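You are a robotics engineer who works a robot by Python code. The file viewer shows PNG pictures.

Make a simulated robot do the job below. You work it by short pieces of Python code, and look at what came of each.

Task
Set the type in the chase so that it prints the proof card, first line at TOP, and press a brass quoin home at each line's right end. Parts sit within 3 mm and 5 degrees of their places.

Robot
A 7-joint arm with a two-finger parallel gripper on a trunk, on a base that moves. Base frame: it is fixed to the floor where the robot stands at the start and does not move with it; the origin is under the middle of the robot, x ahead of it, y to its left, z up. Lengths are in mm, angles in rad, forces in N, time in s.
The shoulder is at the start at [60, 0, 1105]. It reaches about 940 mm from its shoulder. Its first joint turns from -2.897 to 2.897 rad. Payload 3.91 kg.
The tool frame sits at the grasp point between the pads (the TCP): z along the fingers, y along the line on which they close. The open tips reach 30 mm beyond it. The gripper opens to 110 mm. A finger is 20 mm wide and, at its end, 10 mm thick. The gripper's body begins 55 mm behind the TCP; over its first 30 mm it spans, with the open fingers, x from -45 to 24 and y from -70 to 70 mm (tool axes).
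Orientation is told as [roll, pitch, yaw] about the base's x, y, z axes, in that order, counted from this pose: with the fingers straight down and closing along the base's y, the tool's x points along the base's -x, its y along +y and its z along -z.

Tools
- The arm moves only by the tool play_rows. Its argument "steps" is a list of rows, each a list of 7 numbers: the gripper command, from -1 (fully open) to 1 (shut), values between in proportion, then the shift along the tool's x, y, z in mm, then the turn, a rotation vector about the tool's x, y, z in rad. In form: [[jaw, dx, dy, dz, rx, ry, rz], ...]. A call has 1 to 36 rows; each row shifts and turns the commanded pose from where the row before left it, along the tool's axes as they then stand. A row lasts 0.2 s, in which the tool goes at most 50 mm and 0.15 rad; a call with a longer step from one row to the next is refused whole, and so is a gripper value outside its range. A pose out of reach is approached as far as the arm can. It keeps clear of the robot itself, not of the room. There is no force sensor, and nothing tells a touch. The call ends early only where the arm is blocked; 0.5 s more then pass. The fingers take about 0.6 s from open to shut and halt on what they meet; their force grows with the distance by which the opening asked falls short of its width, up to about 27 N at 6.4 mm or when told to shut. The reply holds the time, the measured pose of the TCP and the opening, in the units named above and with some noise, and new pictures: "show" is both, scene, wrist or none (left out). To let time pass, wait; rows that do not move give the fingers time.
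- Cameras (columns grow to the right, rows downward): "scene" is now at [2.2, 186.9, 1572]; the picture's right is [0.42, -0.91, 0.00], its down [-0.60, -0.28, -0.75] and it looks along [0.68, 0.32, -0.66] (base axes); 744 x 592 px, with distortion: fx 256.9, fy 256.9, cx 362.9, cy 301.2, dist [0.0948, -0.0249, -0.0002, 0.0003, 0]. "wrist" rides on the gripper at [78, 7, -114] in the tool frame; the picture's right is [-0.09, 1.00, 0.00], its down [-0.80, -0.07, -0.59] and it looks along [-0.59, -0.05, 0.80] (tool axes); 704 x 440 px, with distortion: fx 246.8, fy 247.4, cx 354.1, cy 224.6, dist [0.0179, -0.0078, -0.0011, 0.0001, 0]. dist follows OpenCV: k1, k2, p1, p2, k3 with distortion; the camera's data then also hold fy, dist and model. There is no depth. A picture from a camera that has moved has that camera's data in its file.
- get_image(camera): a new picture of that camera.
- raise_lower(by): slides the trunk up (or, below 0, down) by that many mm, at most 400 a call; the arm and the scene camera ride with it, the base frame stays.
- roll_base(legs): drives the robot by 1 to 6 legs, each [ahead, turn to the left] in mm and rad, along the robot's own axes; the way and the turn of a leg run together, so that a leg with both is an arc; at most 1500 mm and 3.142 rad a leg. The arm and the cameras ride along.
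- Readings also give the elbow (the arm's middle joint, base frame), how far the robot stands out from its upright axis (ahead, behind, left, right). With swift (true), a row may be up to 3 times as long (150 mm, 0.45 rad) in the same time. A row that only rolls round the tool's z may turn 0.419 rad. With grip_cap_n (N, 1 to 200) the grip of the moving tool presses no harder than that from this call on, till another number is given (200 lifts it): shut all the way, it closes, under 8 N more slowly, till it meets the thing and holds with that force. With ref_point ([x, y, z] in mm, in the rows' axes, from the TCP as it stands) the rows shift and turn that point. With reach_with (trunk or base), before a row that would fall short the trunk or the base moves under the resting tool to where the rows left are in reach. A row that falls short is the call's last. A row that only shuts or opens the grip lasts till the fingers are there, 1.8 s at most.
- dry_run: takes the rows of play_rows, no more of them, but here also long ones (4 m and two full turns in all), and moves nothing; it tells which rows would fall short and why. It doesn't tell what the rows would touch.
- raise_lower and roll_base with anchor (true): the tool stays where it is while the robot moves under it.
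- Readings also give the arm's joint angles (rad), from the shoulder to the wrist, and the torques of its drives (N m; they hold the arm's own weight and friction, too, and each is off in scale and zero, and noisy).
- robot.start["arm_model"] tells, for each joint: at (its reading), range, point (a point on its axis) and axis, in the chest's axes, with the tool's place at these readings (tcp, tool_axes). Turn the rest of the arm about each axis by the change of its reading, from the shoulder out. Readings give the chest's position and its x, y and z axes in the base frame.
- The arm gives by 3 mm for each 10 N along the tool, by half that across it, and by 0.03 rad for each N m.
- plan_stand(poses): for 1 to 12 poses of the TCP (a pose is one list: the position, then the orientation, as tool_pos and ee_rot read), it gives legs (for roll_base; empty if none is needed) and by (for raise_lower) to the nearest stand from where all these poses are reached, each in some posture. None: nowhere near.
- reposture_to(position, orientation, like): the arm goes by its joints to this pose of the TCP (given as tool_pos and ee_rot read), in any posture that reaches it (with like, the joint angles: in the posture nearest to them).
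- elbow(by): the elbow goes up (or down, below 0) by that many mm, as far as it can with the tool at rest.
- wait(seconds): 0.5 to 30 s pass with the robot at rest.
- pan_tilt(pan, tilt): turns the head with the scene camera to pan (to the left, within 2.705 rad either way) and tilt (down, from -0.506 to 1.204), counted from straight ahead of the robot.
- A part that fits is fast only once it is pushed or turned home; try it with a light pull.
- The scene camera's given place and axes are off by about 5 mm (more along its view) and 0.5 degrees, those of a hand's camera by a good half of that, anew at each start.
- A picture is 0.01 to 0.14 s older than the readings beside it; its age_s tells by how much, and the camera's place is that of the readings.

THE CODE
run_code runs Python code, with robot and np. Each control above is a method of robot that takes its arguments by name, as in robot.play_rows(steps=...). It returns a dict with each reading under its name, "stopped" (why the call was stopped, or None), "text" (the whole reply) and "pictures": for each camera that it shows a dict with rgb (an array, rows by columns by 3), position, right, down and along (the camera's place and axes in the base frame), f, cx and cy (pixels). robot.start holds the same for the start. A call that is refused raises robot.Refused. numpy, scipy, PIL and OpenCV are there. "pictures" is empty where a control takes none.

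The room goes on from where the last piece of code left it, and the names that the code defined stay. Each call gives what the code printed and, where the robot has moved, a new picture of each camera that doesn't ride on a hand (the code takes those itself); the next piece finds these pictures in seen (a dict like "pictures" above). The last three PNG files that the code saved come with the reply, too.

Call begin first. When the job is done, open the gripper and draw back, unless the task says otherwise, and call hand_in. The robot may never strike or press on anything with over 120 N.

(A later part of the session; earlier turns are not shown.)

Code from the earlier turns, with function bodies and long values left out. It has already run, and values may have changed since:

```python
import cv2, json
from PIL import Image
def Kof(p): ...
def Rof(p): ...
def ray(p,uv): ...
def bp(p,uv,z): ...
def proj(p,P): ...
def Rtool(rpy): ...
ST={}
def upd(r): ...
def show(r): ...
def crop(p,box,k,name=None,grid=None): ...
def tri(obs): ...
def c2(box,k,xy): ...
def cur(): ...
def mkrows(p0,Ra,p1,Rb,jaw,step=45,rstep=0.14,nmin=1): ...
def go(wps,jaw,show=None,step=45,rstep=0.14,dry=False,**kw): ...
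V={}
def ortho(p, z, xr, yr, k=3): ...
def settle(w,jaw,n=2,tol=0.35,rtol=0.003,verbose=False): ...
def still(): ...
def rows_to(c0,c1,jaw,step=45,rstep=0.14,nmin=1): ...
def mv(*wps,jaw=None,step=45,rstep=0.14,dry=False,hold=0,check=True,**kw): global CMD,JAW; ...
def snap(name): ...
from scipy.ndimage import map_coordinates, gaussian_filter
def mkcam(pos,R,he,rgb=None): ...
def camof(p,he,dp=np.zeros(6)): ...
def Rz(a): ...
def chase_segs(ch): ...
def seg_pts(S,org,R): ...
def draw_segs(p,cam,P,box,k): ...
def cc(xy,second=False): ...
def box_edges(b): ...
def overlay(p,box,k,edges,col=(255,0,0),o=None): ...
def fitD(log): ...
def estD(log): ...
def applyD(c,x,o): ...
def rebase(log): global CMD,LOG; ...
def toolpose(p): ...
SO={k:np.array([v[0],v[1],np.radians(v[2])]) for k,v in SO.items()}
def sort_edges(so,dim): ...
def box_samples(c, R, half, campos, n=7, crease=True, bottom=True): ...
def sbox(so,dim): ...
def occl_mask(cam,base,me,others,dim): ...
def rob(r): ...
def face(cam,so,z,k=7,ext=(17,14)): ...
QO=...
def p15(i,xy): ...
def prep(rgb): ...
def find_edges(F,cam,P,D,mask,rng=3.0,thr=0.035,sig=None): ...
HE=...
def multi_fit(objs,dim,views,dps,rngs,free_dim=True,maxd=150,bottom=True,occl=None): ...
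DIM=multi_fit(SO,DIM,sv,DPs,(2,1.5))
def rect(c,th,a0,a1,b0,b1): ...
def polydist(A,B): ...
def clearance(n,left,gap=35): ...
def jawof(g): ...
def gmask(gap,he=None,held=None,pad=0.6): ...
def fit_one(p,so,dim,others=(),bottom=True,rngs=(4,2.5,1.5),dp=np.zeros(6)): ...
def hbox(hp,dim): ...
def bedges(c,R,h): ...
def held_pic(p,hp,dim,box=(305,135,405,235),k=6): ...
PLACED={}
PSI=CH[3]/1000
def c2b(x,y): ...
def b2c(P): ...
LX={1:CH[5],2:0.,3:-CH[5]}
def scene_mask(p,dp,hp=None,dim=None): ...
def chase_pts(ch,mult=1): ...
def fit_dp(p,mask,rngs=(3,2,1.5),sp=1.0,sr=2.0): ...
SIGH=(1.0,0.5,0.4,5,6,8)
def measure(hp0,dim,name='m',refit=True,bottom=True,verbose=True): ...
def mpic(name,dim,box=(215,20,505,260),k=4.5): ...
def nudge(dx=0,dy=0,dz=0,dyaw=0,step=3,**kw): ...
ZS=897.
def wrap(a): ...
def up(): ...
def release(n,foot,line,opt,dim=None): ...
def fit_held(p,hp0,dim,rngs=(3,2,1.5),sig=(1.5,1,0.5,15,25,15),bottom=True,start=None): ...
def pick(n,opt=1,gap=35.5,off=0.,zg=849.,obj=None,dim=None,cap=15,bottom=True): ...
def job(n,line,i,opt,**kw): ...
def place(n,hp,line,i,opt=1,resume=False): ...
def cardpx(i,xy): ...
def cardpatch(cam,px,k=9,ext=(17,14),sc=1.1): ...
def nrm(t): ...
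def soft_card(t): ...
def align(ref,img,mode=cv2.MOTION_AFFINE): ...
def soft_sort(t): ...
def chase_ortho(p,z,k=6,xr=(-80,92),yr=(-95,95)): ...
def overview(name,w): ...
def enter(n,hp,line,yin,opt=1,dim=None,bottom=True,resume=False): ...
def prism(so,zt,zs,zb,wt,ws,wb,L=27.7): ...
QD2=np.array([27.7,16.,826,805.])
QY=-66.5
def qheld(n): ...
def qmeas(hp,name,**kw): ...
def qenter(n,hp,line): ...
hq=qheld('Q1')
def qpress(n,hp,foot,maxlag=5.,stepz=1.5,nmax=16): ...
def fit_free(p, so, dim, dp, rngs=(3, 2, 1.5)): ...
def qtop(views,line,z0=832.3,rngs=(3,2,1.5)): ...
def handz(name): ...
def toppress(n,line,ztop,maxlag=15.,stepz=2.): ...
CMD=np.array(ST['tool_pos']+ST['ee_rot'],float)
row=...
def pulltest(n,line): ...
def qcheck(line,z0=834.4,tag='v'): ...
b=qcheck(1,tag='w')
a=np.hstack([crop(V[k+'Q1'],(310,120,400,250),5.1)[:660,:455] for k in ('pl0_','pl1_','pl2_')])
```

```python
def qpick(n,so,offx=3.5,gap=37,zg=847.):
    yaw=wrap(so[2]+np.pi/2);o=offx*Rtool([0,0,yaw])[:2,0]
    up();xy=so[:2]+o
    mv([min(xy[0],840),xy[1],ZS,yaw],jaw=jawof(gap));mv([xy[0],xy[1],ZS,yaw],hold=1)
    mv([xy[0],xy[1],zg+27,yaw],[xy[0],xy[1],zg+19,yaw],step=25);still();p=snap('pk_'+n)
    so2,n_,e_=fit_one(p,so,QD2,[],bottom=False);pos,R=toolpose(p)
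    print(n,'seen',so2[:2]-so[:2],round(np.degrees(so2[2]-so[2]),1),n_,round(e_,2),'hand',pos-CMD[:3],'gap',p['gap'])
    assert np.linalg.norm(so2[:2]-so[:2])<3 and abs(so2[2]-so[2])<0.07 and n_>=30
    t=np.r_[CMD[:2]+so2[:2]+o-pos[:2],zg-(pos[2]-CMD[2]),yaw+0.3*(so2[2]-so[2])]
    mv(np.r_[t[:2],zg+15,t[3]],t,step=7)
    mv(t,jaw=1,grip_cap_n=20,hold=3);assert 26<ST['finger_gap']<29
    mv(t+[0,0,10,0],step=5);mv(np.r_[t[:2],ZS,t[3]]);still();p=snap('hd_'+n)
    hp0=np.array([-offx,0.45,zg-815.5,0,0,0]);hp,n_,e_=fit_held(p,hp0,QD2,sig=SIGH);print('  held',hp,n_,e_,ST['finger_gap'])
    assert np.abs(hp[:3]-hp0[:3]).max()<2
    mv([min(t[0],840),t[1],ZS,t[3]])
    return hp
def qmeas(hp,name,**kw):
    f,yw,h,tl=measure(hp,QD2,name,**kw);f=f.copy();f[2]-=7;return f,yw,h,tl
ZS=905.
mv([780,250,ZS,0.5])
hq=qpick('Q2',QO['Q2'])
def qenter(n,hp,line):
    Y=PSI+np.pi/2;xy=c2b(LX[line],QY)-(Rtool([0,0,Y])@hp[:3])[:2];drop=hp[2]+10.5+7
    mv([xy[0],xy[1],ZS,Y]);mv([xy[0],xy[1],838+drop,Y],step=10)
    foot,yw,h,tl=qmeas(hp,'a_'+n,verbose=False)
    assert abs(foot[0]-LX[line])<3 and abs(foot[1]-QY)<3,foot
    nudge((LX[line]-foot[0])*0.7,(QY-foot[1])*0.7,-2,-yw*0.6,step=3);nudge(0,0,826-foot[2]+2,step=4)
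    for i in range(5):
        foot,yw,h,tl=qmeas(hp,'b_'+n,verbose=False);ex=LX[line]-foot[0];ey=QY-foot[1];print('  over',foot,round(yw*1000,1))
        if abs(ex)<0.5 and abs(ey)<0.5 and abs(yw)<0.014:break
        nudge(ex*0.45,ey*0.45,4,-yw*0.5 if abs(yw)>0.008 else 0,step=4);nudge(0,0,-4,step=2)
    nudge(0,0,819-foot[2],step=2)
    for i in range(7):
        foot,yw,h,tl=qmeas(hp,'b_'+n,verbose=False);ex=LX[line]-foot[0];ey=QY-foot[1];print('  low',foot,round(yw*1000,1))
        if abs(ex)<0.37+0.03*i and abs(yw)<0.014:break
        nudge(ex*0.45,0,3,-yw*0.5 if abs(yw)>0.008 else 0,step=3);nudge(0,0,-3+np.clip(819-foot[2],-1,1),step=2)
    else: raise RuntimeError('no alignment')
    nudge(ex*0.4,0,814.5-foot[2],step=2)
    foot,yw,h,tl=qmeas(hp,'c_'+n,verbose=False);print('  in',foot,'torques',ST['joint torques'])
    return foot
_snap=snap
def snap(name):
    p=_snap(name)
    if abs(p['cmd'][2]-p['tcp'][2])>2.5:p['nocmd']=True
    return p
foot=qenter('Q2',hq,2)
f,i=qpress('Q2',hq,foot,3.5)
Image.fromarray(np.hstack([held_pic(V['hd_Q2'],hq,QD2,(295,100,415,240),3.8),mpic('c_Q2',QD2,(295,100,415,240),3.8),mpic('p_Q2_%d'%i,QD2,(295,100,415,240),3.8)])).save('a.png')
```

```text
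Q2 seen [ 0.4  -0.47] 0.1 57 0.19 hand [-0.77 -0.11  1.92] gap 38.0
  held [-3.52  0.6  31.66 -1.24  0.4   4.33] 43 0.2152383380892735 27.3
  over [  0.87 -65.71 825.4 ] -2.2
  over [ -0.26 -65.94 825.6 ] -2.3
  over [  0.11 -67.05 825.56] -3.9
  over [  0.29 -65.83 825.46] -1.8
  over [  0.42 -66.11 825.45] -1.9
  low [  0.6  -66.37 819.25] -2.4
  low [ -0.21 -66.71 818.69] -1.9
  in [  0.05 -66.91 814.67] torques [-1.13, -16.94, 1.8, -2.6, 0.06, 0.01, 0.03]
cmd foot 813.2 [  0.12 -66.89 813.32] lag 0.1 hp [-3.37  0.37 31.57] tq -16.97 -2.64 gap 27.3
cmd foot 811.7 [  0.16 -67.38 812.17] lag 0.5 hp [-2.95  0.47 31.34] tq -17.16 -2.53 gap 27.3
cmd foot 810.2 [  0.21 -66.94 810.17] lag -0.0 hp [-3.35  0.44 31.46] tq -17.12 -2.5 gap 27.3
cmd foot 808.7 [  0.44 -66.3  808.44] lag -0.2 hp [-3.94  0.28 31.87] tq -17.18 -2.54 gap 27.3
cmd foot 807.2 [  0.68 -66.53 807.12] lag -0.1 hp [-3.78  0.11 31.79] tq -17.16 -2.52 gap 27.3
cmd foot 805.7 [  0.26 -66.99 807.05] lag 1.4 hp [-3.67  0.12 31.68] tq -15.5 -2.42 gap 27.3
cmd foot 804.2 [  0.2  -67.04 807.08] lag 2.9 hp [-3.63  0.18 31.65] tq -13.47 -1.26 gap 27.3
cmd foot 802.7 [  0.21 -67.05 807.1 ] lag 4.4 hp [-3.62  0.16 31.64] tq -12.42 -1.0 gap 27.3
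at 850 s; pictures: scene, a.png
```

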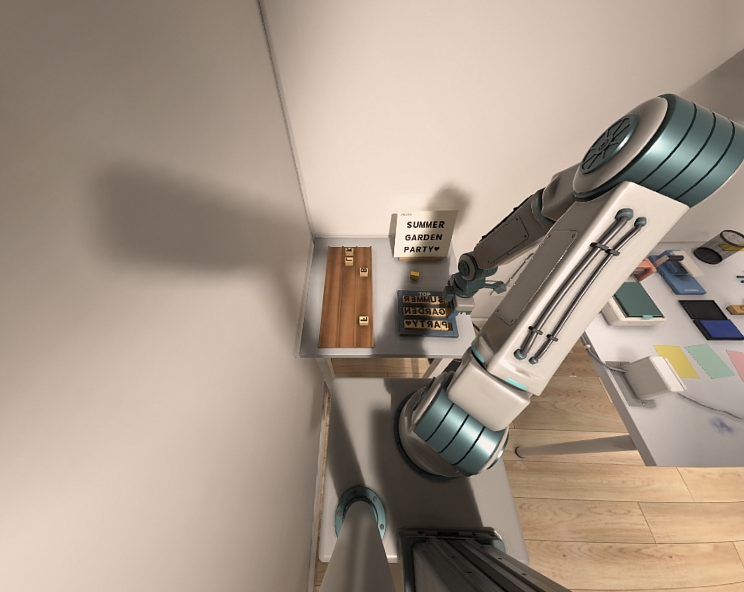

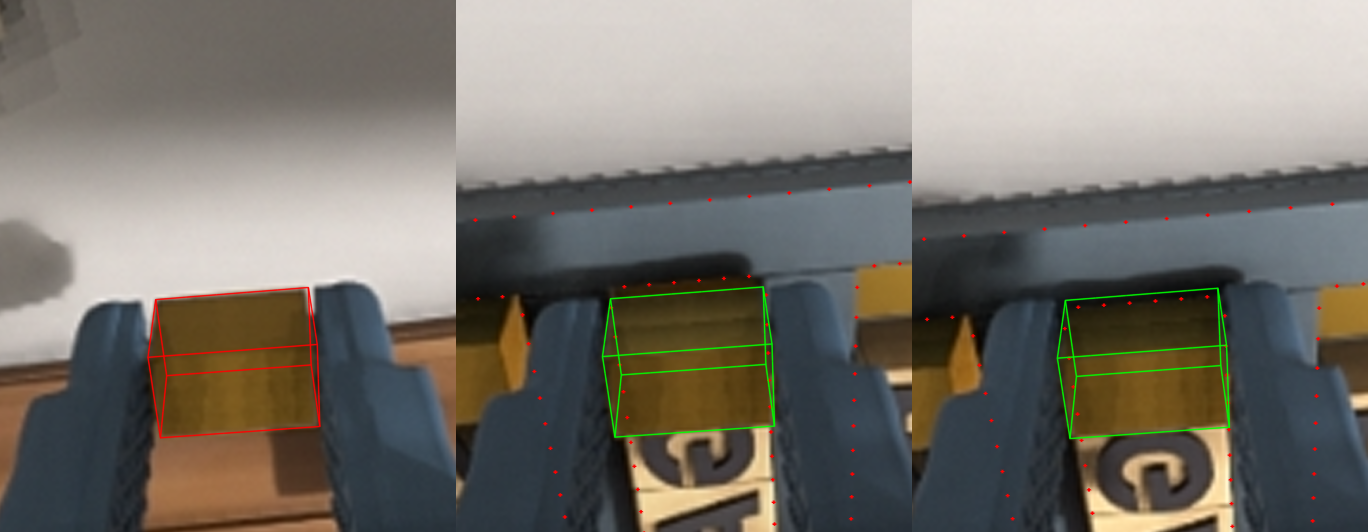

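```python
for dz in (4.4,1.,1.):
    nudge(0,0,dz,step=2);f,yw,h,tl=qmeas(hq,'x',verbose=False);print(dz,f,ST['joint torques'][1])
nudge(0,0,-7,step=1.5);f,yw,h,tl=qmeas(hq,'x',verbose=False);print(f,ST['joint torques'][1])
nudge(0,0,4.3,step=2);f,yw,h,tl=qmeas(hq,'x',verbose=False);print(f,ST['joint torques'][1])
mv(CMD,jaw=jawof(33.5),hold=4);print(ST['finger_gap']);nudge(0,0,20,step=5)
PLACED['Q2']=(np.r_[c2b(LX[2],-66.5),PSI],np.array([27.7,16,834.4,811]))
b=qcheck(2,tag='y');Image.fromarray(b).save('a.png')
```

```text
4.4 [  0.26 -67.07 807.11] -15.94
1.0 [  0.23 -66.91 807.  ] -16.97
1.0 [  0.17 -67.01 807.06] -17.99
[  0.22 -66.96 807.04] -12.25
[  0.19 -67.21 807.18] -14.87
33.4
y1 [-0.2  -0.51  1.44  0.12  0.05 -0.28] 101 0.1530160311358902
y2 [-0.09 -0.35 -0.66  1.91  1.22 -1.51] 165 0.12495514979552207
y3 [-0.3   0.07  0.96  0.14 -0.72 -1.54] 120 0.09881927842922253
quoin top 2 [  0.02 -66.48   0.01 834.33]
at 870 s; pictures: scene, a.png
```

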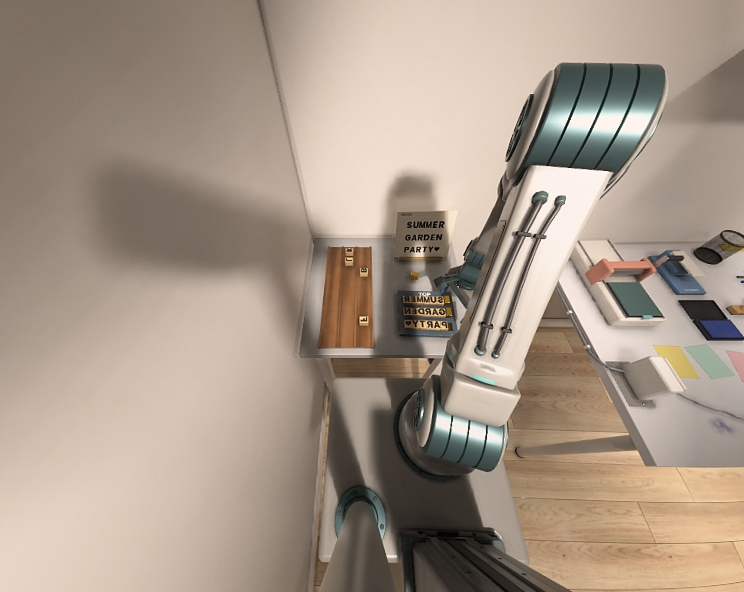

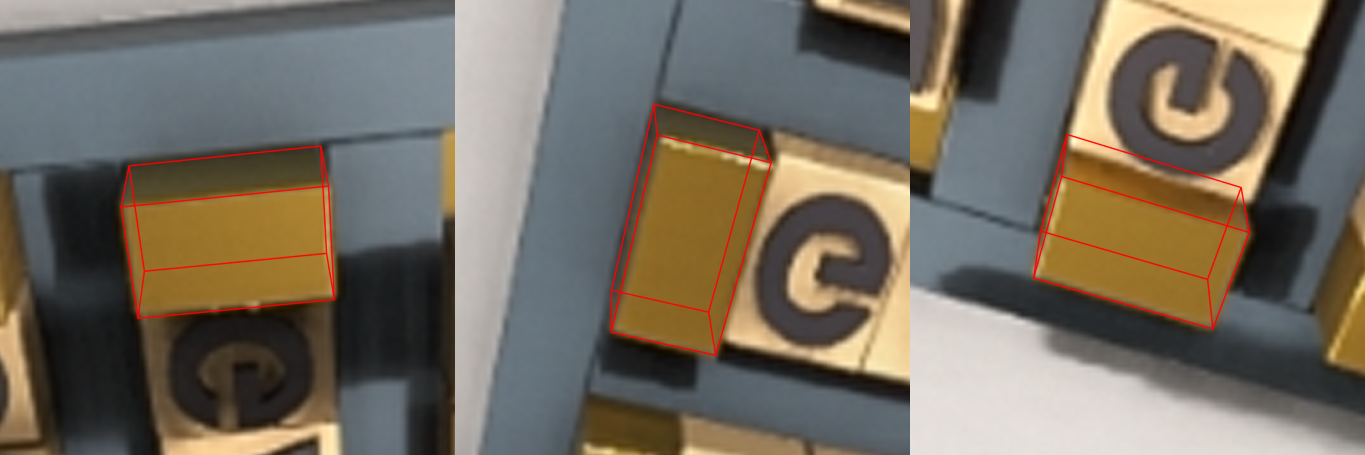

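```python
def qgrip(n,line,cap=10):
    Y=PSI+np.pi/2;xy=c2b(LX[line],-70.3);up()
    mv([xy[0],xy[1],ZS,Y],jaw=jawof(34.5));mv([xy[0],xy[1],873,Y],step=12)
    h=handz('pl');nudge((LX[line]+0.45-h[0])*0.6,(-70.3-h[1])*0.6,-3);nudge(0,0,855.5-h[2]+3,step=5)
    h=handz('pl');print('before grip',h,ST['joint torques'][1])
    mv(CMD,jaw=1,grip_cap_n=cap,hold=5);print('gap',ST['finger_gap'])
def qsteps(n,dzs):
    h0=handz('pl0_'+n);z0=CMD[2];print('start',h0,ST['joint torques'][1]);ks=['pl0_'+n]
    for i,dz in enumerate(dzs):
        nudge(0,0,dz,step=1.5);k='pl%d_%s'%(i+1,n);h=handz(k);ks.append(k)
        print('cmd %+.1f'%(CMD[2]-z0),'hand',h-h0,'tq',ST['joint torques'][1],'gap',ST['finger_gap'])
    return ks
qgrip('Q2',2,12)
ks=qsteps('Q2',[1.5,1.5,1.5,-4.5])
Image.fromarray(np.hstack([chase_ortho(V[k],834.4,6,(LX[2]-22,LX[2]+22),(-85,-40)) for k in ks])).save('a.png')
```

```text
before grip [ -0.11 -70.2  855.09] -17.0
gap 27.8
start [  0.45 -70.24 855.16] -16.54
cmd +1.5 hand [ 0.21 -0.02  1.75] tq -16.6 gap 27.8
cmd +3.0 hand [-0.45 -0.09  2.89] tq -16.68 gap 27.8
cmd +4.5 hand [-0.36 -0.18  4.47] tq -16.66 gap 27.8
cmd +0.0 hand [-0.16 -0.02  0.22] tq -17.12 gap 27.8
at 886 s; pictures: scene, a.png
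```

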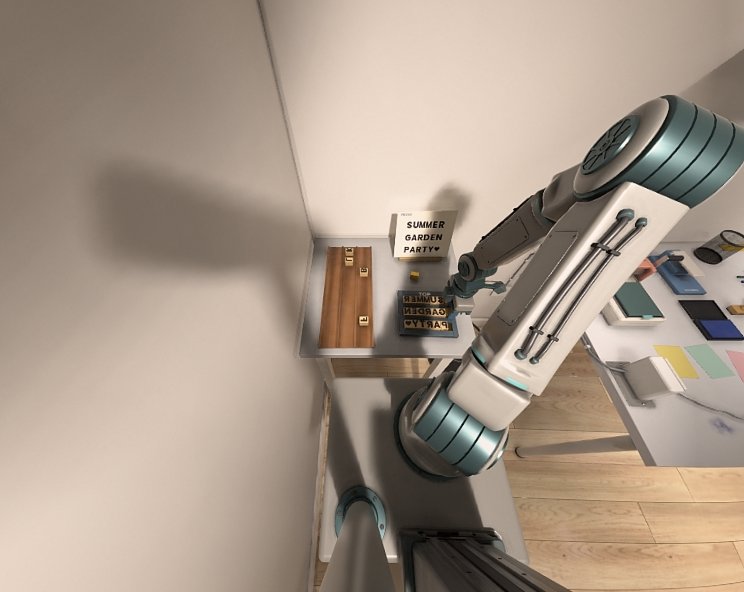

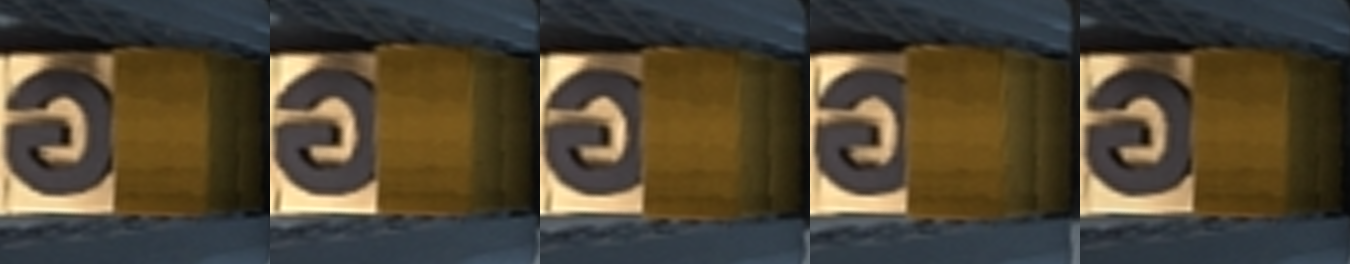

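```python
nudge(0,0,-4,step=1.5);print(handz('x'),ST['joint torques'][1]);nudge(0,0,3.5,step=2)
mv(CMD,jaw=jawof(33.5),hold=4);nudge(0,0,20,step=5);up()
so=QO['Q3'].copy();so[2]=wrap(so[2]+np.pi)
hq=qpick('Q3',so)
Y=PSI+np.pi/2;xy=c2b(LX[3],-83.0)-(Rtool([0,0,Y])@hq[:3])[:2];drop=hq[2]+17.5
mv([xy[0],xy[1],ZS,Y]);mv([xy[0],xy[1],835+drop,Y],step=10)
f,yw,h,tl=qmeas(hq,'x',refit=False);nudge(0,-83-f[1],0);nudge(0,0,821-f[2],step=4)
for i in range(6):
    nudge(0,0,-1.2,step=1.2);f,yw,h,tl=qmeas(hq,'fr%d'%i,refit=False,verbose=False);print(round(CMD[2]-drop,1),f,ST['joint torques'][1])
nudge(0,0,8,step=3);nudge(0,0,20,step=10)
Image.fromarray(mpic('fr5',QD2,(275,100,435,240),6)).save('a.png')
```

```text
[  0.31 -70.35 854.94] -13.83
Q3 seen [-0.35  0.31] 1.2 60 0.17 hand [-0.08  0.35  1.49] gap 36.8
  held [-3.55  0.55 31.5  -0.78 -2.05  1.87] 45 0.16696671834129878 27.4
x foot [-46.9  -82.99 844.53] yaw -4.5 tilt [-1.89 -6.81] hp [-3.55  0.55 31.5  -0.78 -2.05  1.87] dp [ 0.06  0.07 -0.42] n 71 0.19 0 0
817.3 [-46.28 -83.09 819.81] -15.77
816.1 [-45.99 -82.83 818.08] -15.76
814.9 [-45.78 -82.88 817.37] -15.32
813.7 [-45.85 -83.   817.41] -14.3
812.5 [-45.84 -83.05 817.37] -13.3
811.3 [-45.75 -82.84 817.32] -12.27
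at 917 s; pictures: scene, a.png
```

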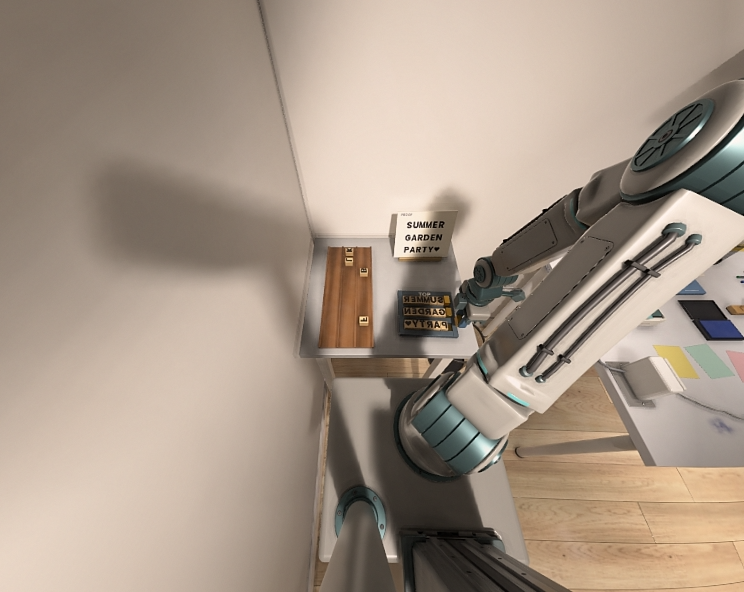

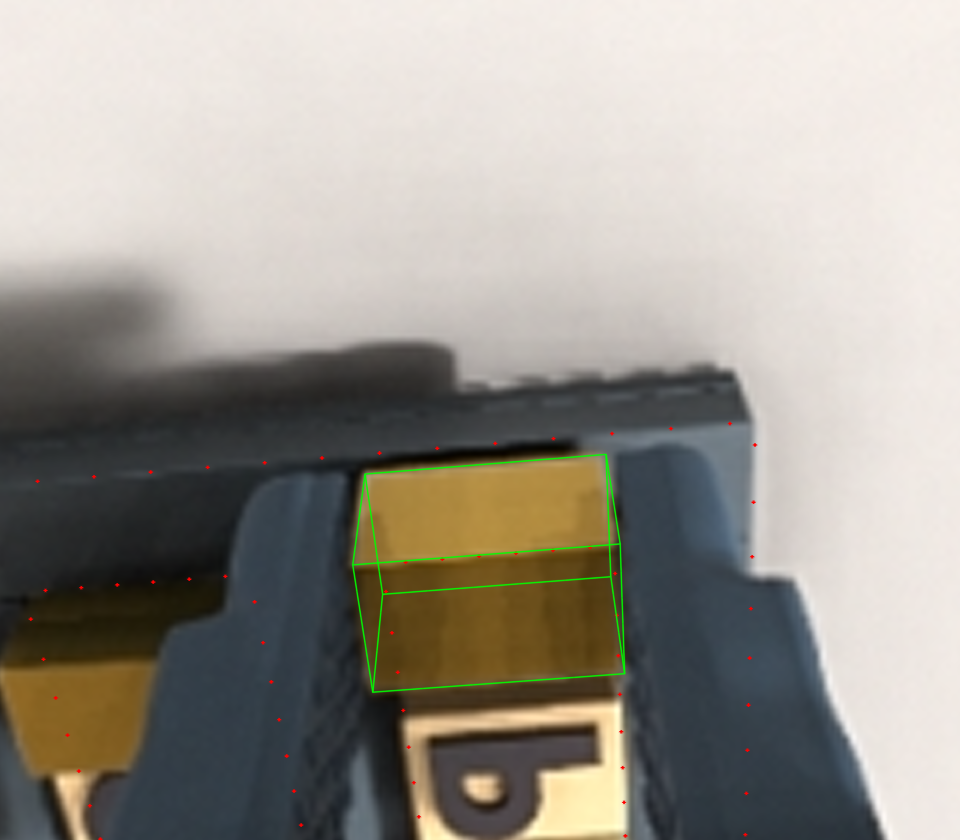

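```python
up()
foot=qenter('Q3',hq,3)
f,i=qpress('Q3',hq,foot,4.5)
Image.fromarray(np.hstack([mpic('c_Q3',QD2,(295,100,415,240),5),mpic('p_Q3_%d'%i,QD2,(295,100,415,240),5)])).save('a.png')
```

```text
over [-45.73 -66.81 825.5 ] -3.7
  low [-45.55 -66.64 819.57] -3.4
  low [-46.25 -66.8  819.05] -5.1
  in [-46.12 -66.43 814.37] torques [-1.14, -15.8, 1.17, -1.93, 0.07, -0.01, 0.03]
cmd foot 812.9 [-46.18 -66.35 813.03] lag 0.2 hp [-3.5   0.31 31.31] tq -15.74 -1.92 gap 27.4
cmd foot 811.4 [-46.03 -66.37 811.57] lag 0.2 hp [-3.47  0.25 31.29] tq -15.73 -1.9 gap 27.4
cmd foot 809.9 [-45.97 -66.73 810.44] lag 0.6 hp [-3.2   0.29 31.12] tq -15.75 -1.86 gap 27.4
cmd foot 808.4 [-45.84 -66.23 808.43] lag 0.1 hp [-3.68  0.2  31.4 ] tq -15.67 -1.83 gap 27.4
cmd foot 806.9 [-45.55 -65.59 806.57] lag -0.3 hp [-4.2   0.11 31.75] tq -15.7 -1.76 gap 27.4
cmd foot 805.4 [-45.75 -66.76 806.63] lag 1.3 hp [-3.71  0.2  31.45] tq -14.17 -1.22 gap 27.4
cmd foot 803.9 [-45.76 -66.73 806.54] lag 2.7 hp [-3.73  0.19 31.46] tq -12.08 -0.57 gap 27.4
cmd foot 802.4 [-45.75 -66.75 806.57] lag 4.2 hp [-3.7   0.2  31.45] tq -11.18 -0.36 gap 27.4
cmd foot 800.9 [-45.79 -66.53 806.06] lag 5.2 hp [-3.88  0.22 31.39] tq -10.33 -0.25 gap 27.5
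at 935 s; pictures: scene, a.png
```

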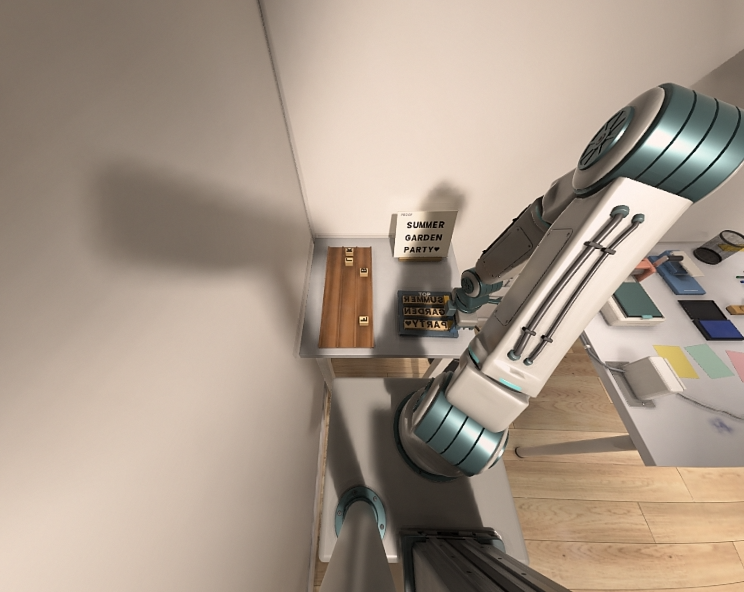

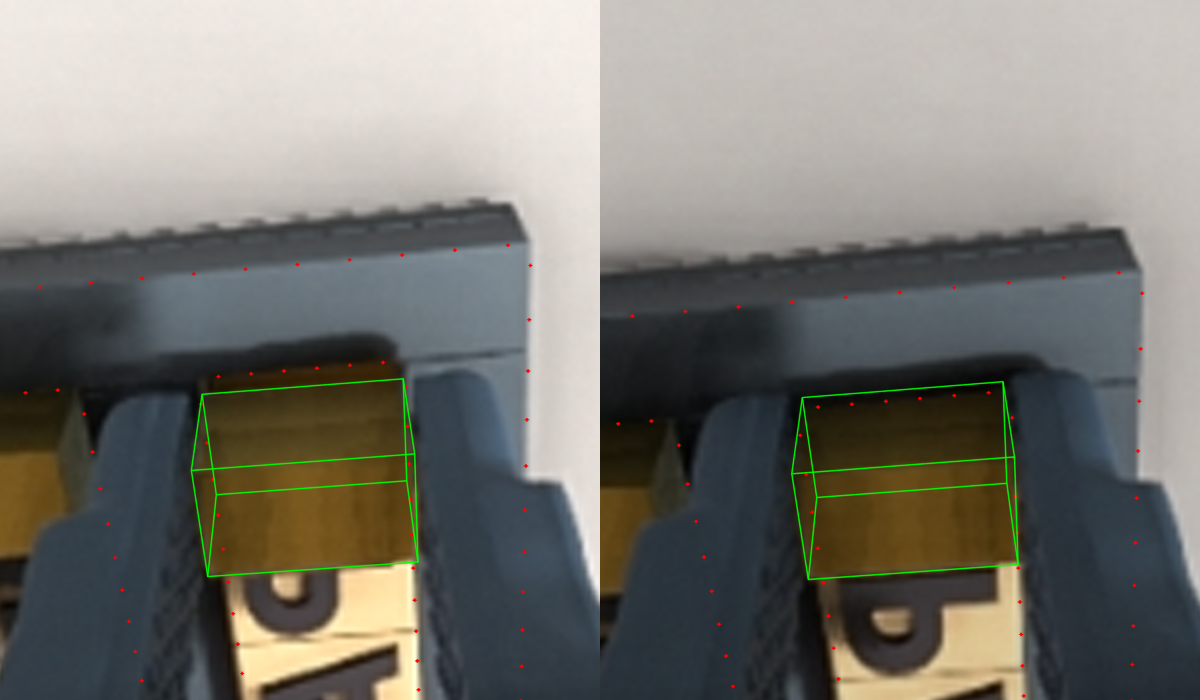

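```python
nudge(0,0,5.3,step=2);mv(CMD,jaw=jawof(33.5),hold=4);nudge(0,0,20,step=5);up()
PLACED['Q3']=(np.r_[c2b(LX[3],-66.5),PSI],np.array([27.7,16,834.4,811]))
mv(CMD,jaw=1,hold=3,grip_cap_n=200)
def toppress(line):
    Y=PSI+np.pi/2;xy=c2b(LX[line],-67.0)
    mv([xy[0],xy[1],885,Y],step=20);mv([xy[0],xy[1],874,Y],step=6)
    h=handz('tp');nudge((LX[line]-h[0])*0.6,(-66.7-h[1])*0.6,-3);h=handz('tp');t0=ST['joint torques'][1];arm=(CMD[0]-350)/1000*1.05
    nudge(0,0,866.2-h[2]-1.5,step=2);h1=handz('tpa%d'%line);F1=(ST['joint torques'][1]-t0)/arm
    nudge(0,0,-10,step=2);h2=handz('tpb%d'%line);F2=(ST['joint torques'][1]-t0)/arm
    print(line,'touch',h1,'F~%.0f'%F1,'pressed',h2,'F~%.0f'%F2)
    nudge(0,0,12,step=3);nudge(0,0,15,step=8)
for l in (1,2,3): toppress(l)
up();mv(CMD,jaw=-1,hold=3)
ims=[qcheck(l,tag='z%d'%l) for l in (1,2,3)]
Image.fromarray(np.vstack(ims)).resize((1024,1024)).save('a.png')
p=overview('o4',[745,220,935,0])
o=chase_ortho(p,DIM[2],6)
for i in range(7): x=int((95-(75-22*i))*6);cv2.line(o,(x,130),(x,180),(255,0,0),1)
Image.fromarray(o).save('b.png');Image.fromarray(o[:,::-1]).resize((570,516)).save('c.png')
```

```text
1 touch [ 45.83 -67.1  866.26] F~4 pressed [ 45.87 -67.12 866.36] F~27
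2 touch [  0.44 -67.14 866.52] F~5 pressed [  0.28 -67.17 866.39] F~32
3 touch [-45.43 -67.26 866.35] F~6 pressed [-45.55 -67.14 866.29] F~36
z11 [-0.23 -0.14  0.71  0.04  0.51 -0.37] 99 0.11299276809121454
z12 [-1.04  0.56 -0.04  0.39  1.34 -1.53] 134 0.07012332693607515
z13 [-0.35 -0.59  1.12 -0.15 -0.12 -0.47] 110 0.06959430626980576
quoin top 1 [ 45.92 -66.43   0.   834.38]
z21 [-0.3  -0.5  -0.63  0.17  0.56 -1.32] 82 0.13316450372952182
z22 [ 0.52  0.01  0.82  2.58  1.32 -0.89] 150 0.12297963849310939
z23 [-0.63 -0.57  0.77 -0.09 -0.02 -0.98] 103 0.08275058737816429
quoin top 2 [ -0.03 -66.47   0.01 834.35]
z31 [-0.06 -0.14  0.19  0.18  0.37 -1.32] 100 0.1791364894484364
z32 [ 0.28 -0.12  1.24  1.35  0.2  -2.84] 113 0.17034757009269177
z33 [ 0.09 -0.55  1.3   0.88 -0.54 -0.83] 99 0.12125008467618265
quoin top 3 [-45.89 -66.41  -0.   834.25]
o4 [-0.85 -0.44  1.19 -0.36  0.16  1.28] 119 0.1479785964416105
at 1014 s; pictures: scene, a.png, b.png, c.png
```

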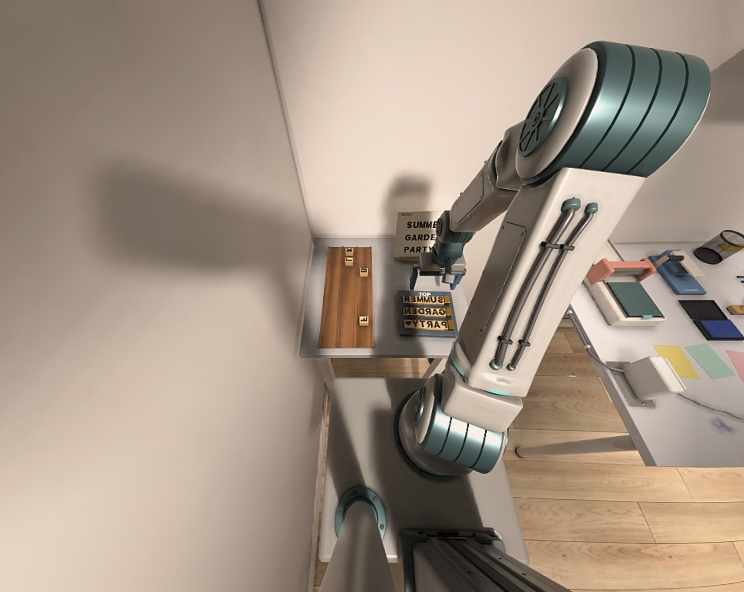

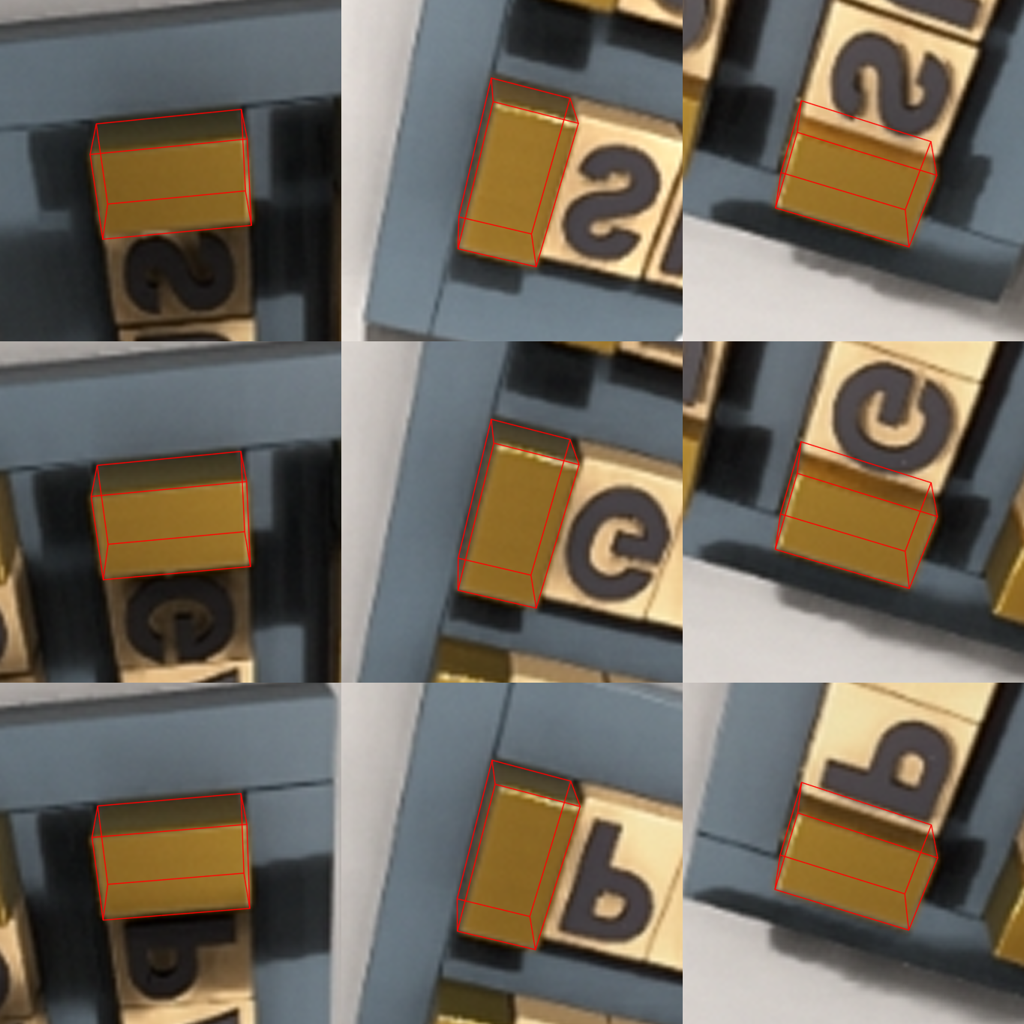

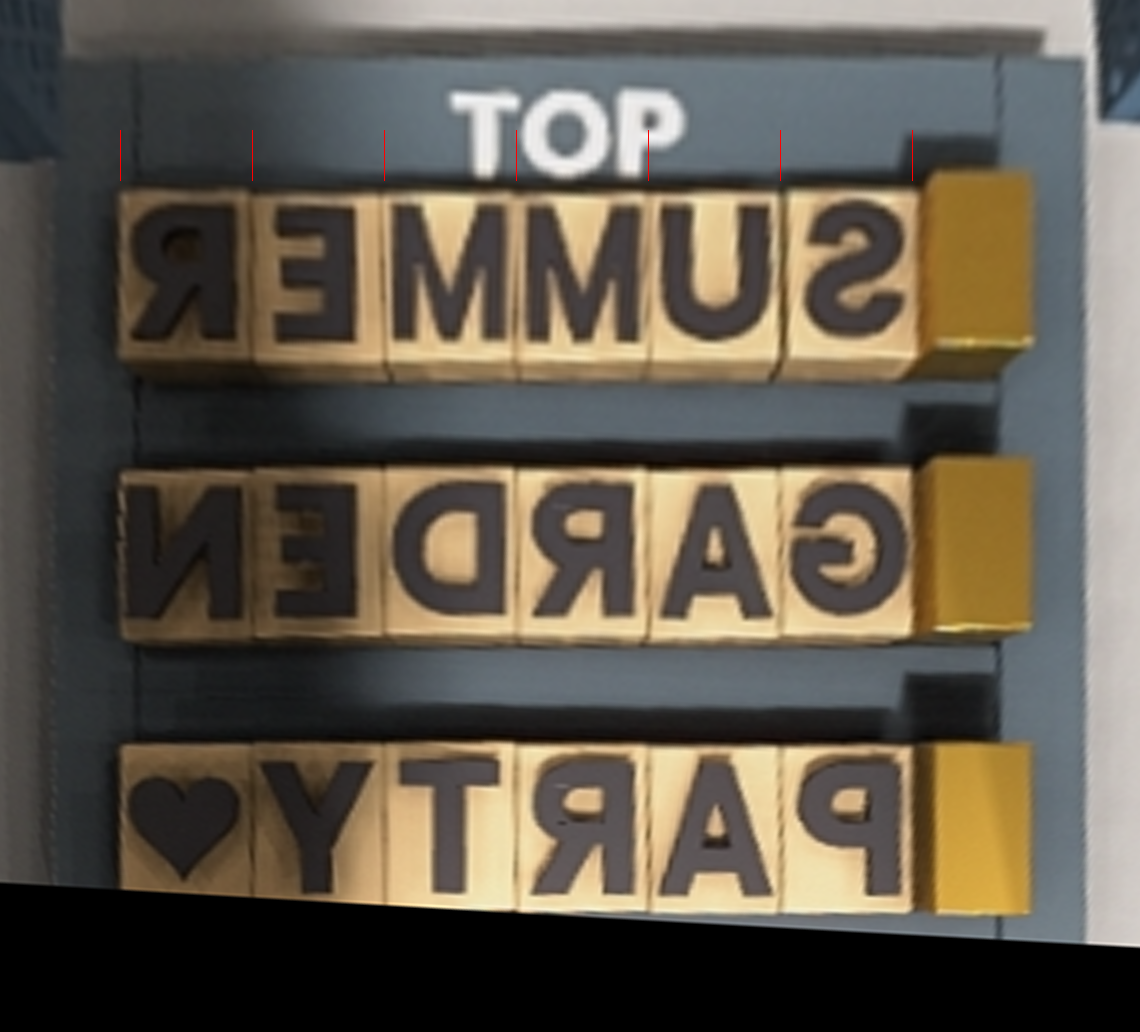

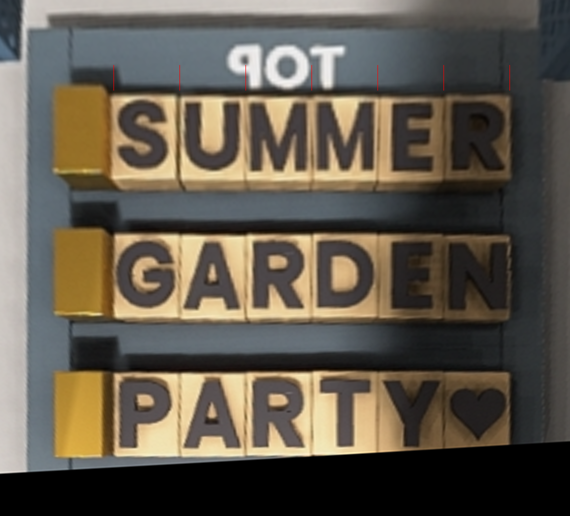

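```python
mv([700,180,ZS+10,0.8])
qgrip('Q3',3,10)
ks=qsteps('Q3',[1.5,1.5,-3.0])
Image.fromarray(np.hstack([chase_ortho(V[k],834.4,6,(LX[3]-22,LX[3]+22),(-85,-40)) for k in ks])).save('a.png')
mv(CMD,jaw=jawof(33.5),hold=4);nudge(0,0,20,step=5);up()
mv(CMD,jaw=1,hold=3,grip_cap_n=200);toppress(3);up();mv(CMD,jaw=-1,hold=3)
mv([720,300,ZS+15,0],[720,460,ZS+10,0]);still();snap('f0');mv([930,460,ZS+10,0]);still();snap('f1')
for n,k in (('F','f0'),('B','f1'),('L','f1'),('K','f1')):
    so2,n_,e_=fit_one(V[k],SO[n],DIM);print(n,so2[:2]-SO[n][:2],np.degrees(so2[2]-SO[n][2]).round(1),n_,round(e_,2))
mv([800,440,ZS+20,0])
p=overview('o5',[725,220,930,0])
o=chase_ortho(p,DIM[2],6);Image.fromarray(o).save('b.png')
```

```text
before grip [-44.63 -70.77 855.32] -15.62
gap 28.0
start [-45.4  -70.81 855.26] -15.73
cmd +1.5 hand [0.01 0.   0.05] tq -16.73 gap 28.0
cmd +3.0 hand [ 0.51 -0.17  2.71] tq -16.39 gap 28.0
cmd +0.0 hand [0.43 0.17 0.03] tq -14.91 gap 28.0
3 touch [-46.07 -66.89 866.37] F~3 pressed [-46.15 -66.85 866.35] F~31
F [0.99 0.8 ] 0.2 87 0.16
B [ 1.23 -0.11] 0.1 88 0.23
L [ 0.98 -0.41] -0.1 60 0.12
K [ 1.   -0.46] -0.4 60 0.09
o5 [-0.59 -0.13  0.79 -0.07  0.71  1.18] 144 0.18448566578904205
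at 1053 s; pictures: scene, a.png, b.png
```

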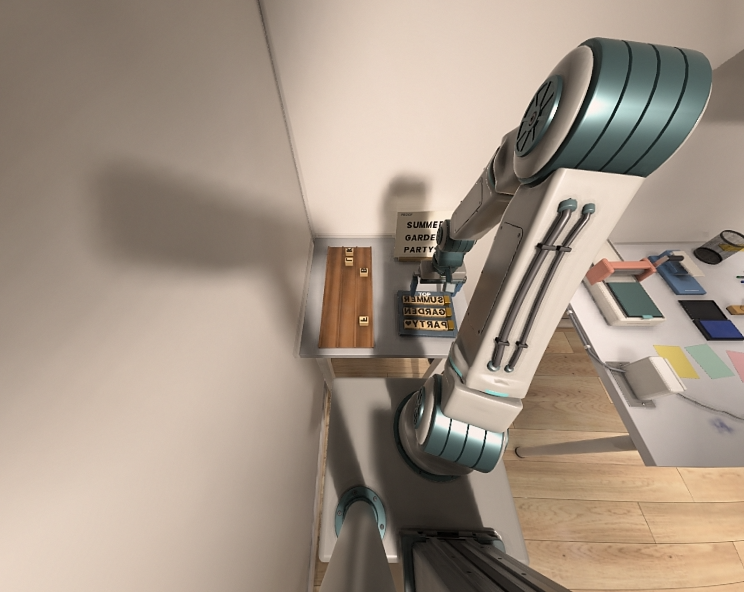

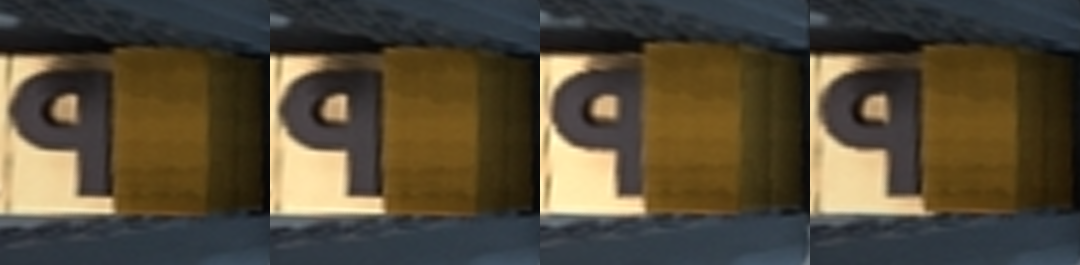

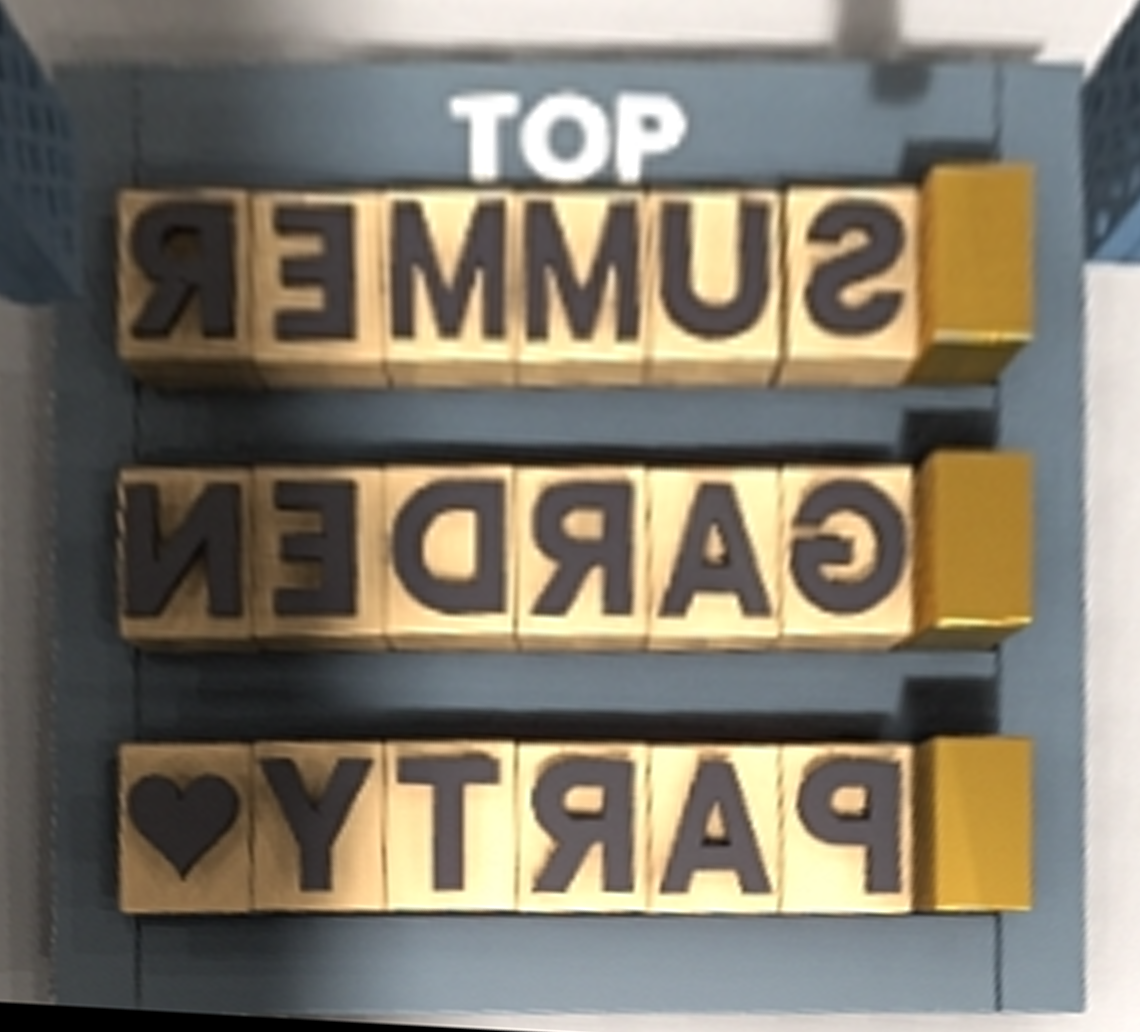

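```python
def weakpull(n,line,cap=2.2):
    Y=PSI+np.pi/2;xy=c2b(LX[line],-70.5);up()
    mv([xy[0],xy[1],ZS,Y],jaw=jawof(34.5));mv([xy[0],xy[1],873,Y],step=12)
    h=handz('pl');nudge((LX[line]+0.45-h[0])*0.6,(-70.5-h[1])*0.6,-3);nudge(0,0,855.5-h[2]+3,step=5)
    for i in range(4):
        h=handz('pl');ex=LX[line]+0.45-h[0]
        if abs(ex)<0.3:break
        nudge(ex*0.45,0,3);nudge(0,0,-3,step=1.5)
    mv(CMD,jaw=1,grip_cap_n=cap,hold=8);still();print(n,'at',h,'gap',ST['finger_gap'])
    ks=qsteps(n,[1.5,1.5])
    ims=[chase_ortho(V[k],834.4,8,(LX[line]-20,LX[line]+20),(-85,-40)) for k in ks]
    # place of the top's far edge in the chase frame; it shifts left as the quoin rises
    for im in ims:
        g=im[110:210,80:200].astype(float);b=(g[...,0]+g[...,2]).mean(0);print('   edge',round(-40-(80+np.argmin(np.diff(gaussian_filter(b,1.5))[30:])+30)/8,2),end='')
    print()
    return np.hstack(ims)
a=weakpull('Q3',3);Image.fromarray(a).save('a.png')
```

```text
Q3 at [-45.82 -70.83 855.15] gap 27.8
start [-45.53 -70.84 855.15] -15.11
cmd +1.5 hand [-0.03  0.02  1.61] tq -15.59 gap 27.8
cmd +3.0 hand [ 0.21 -0.08  3.04] tq -15.37 gap 27.8
   edge -57.38   edge -59.0   edge -58.0
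at 1065 s; pictures: scene, a.png
```

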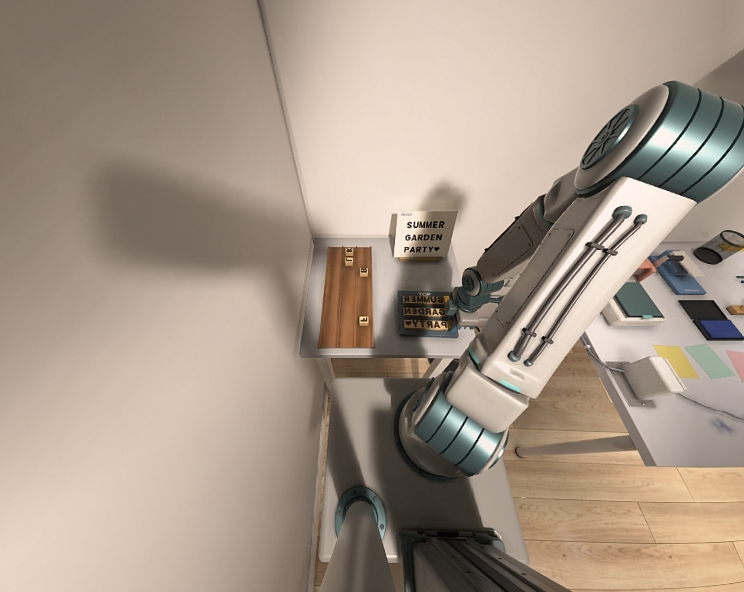

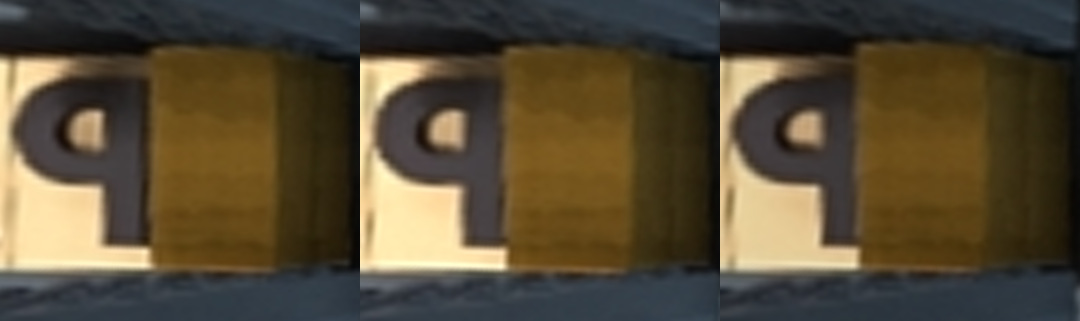

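```python
mv(CMD,jaw=1,grip_cap_n=200,hold=4);print(ST['finger_gap'])
def trace(dzs,tag):
    out=[]
    for dz in dzs:
        nudge(0,0,dz,step=2);h=handz('x');out.append((CMD[2]-ZREF,h[2]-855.15,h[0],h[1],ST['joint torques'][1]))
    print(tag);print(np.array(out).T)
ZREF=CMD[2]-3
trace([5,-5,-2,-2,-2,-2,4,1,1,1,1,1,1],'fresh press')
trace([-4,-2,-2,-2,4,1,1,1,1,1],'second press, lifted 5 only')
```

```text
27.1
fresh press
[[  8.     3.     1.    -1.    -3.    -5.    -1.     0.     1.     2.     3.     4.     5.  ]
 [  9.01   2.91   1.25   0.47   0.62   0.62   0.48   0.54   0.59   0.69   3.32   4.     5.35]
 [-45.42 -45.24 -45.2  -45.56 -45.58 -45.58 -45.57 -45.57 -45.58 -45.54 -45.14 -45.2  -45.23]
 [-71.08 -70.71 -70.95 -70.82 -70.9  -70.9  -70.81 -70.83 -70.84 -70.86 -70.85 -70.88 -70.86]
 [-15.31 -15.9  -15.7  -14.56 -12.52 -10.58 -14.2  -15.24 -16.34 -17.73 -15.42 -15.63 -15.5 ]]
second press, lifted 5 only
[[  1.    -1.    -3.    -5.    -1.     0.     1.     2.     3.     4.  ]
 [  0.97   0.28   0.37   0.38   0.29   0.33   1.08   1.95   3.16   3.88]
 [-45.19 -45.13 -45.14 -45.14 -45.13 -45.15 -45.17 -45.22 -45.18 -45.24]
 [-70.95 -70.87 -70.94 -70.94 -70.86 -70.88 -70.93 -70.98 -70.87 -70.88]
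 [-15.91 -14.7  -12.57 -10.52 -14.19 -15.22 -15.65 -15.76 -15.64 -15.7 ]]
at 1090 s; pictures: scene
```

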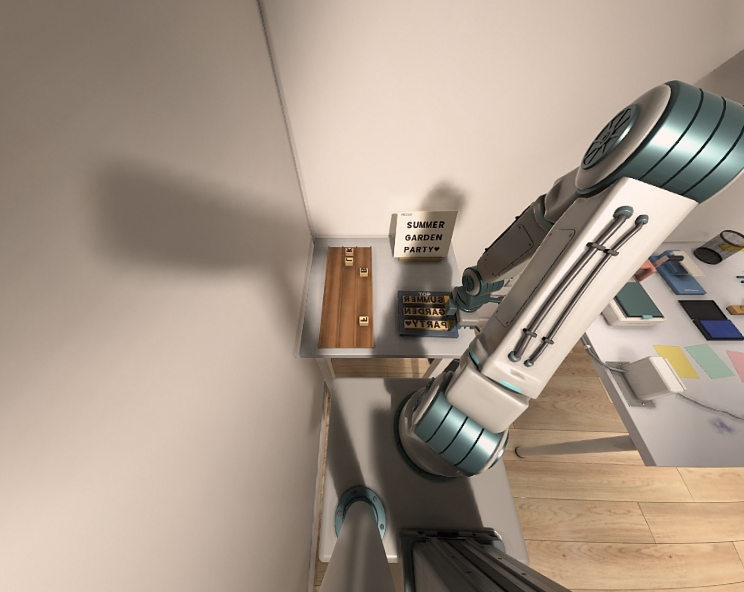

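```python
def reseat(lift_now):
    # the hand holds the quoin; ZREF is the command at which it just touches the floor
    nudge(0,0,ZREF+9.3-CMD[2],step=2);still();still()
    trace([-6.3,-2,-2,-2,-2,4,1,1,0.5],'press and light pull')
    trace([-1.2],'eased')
    mv(CMD,jaw=jawof(33.5),hold=5);print('gap',ST['finger_gap']);nudge(0,0,20,step=4)
reseat(True)
a=weakpull('Q3',3);Image.fromarray(a).save('a.png')
```

```text
press and light pull
[[  3.     1.    -1.    -3.    -5.    -1.     0.     1.     1.5 ]
 [  3.33   1.67   0.51   0.6    0.61   0.51   0.52   0.6    0.59]
 [-45.14 -45.21 -45.56 -45.59 -45.61 -45.57 -45.53 -45.56 -45.52]
 [-70.92 -71.03 -70.84 -70.91 -70.91 -70.84 -70.84 -70.87 -70.87]
 [-15.78 -15.74 -14.35 -12.53 -10.58 -14.22 -15.28 -16.36 -16.7 ]]
eased
[[  0.3 ]
 [  0.57]
 [-45.55]
 [-70.86]
 [-16.71]]
gap 33.4
Q3 at [-45.55 -70.58 856.23] gap 28.0
start [-45.54 -70.58 855.71] -15.25
cmd +1.5 hand [ 0.04 -0.05  0.23] tq -16.24 gap 28.3
cmd +3.0 hand [-0.03 -0.22  2.35] tq -15.52 gap 28.3
   edge -57.5   edge -57.5   edge -58.62
at 1118 s; pictures: scene, a.png
```

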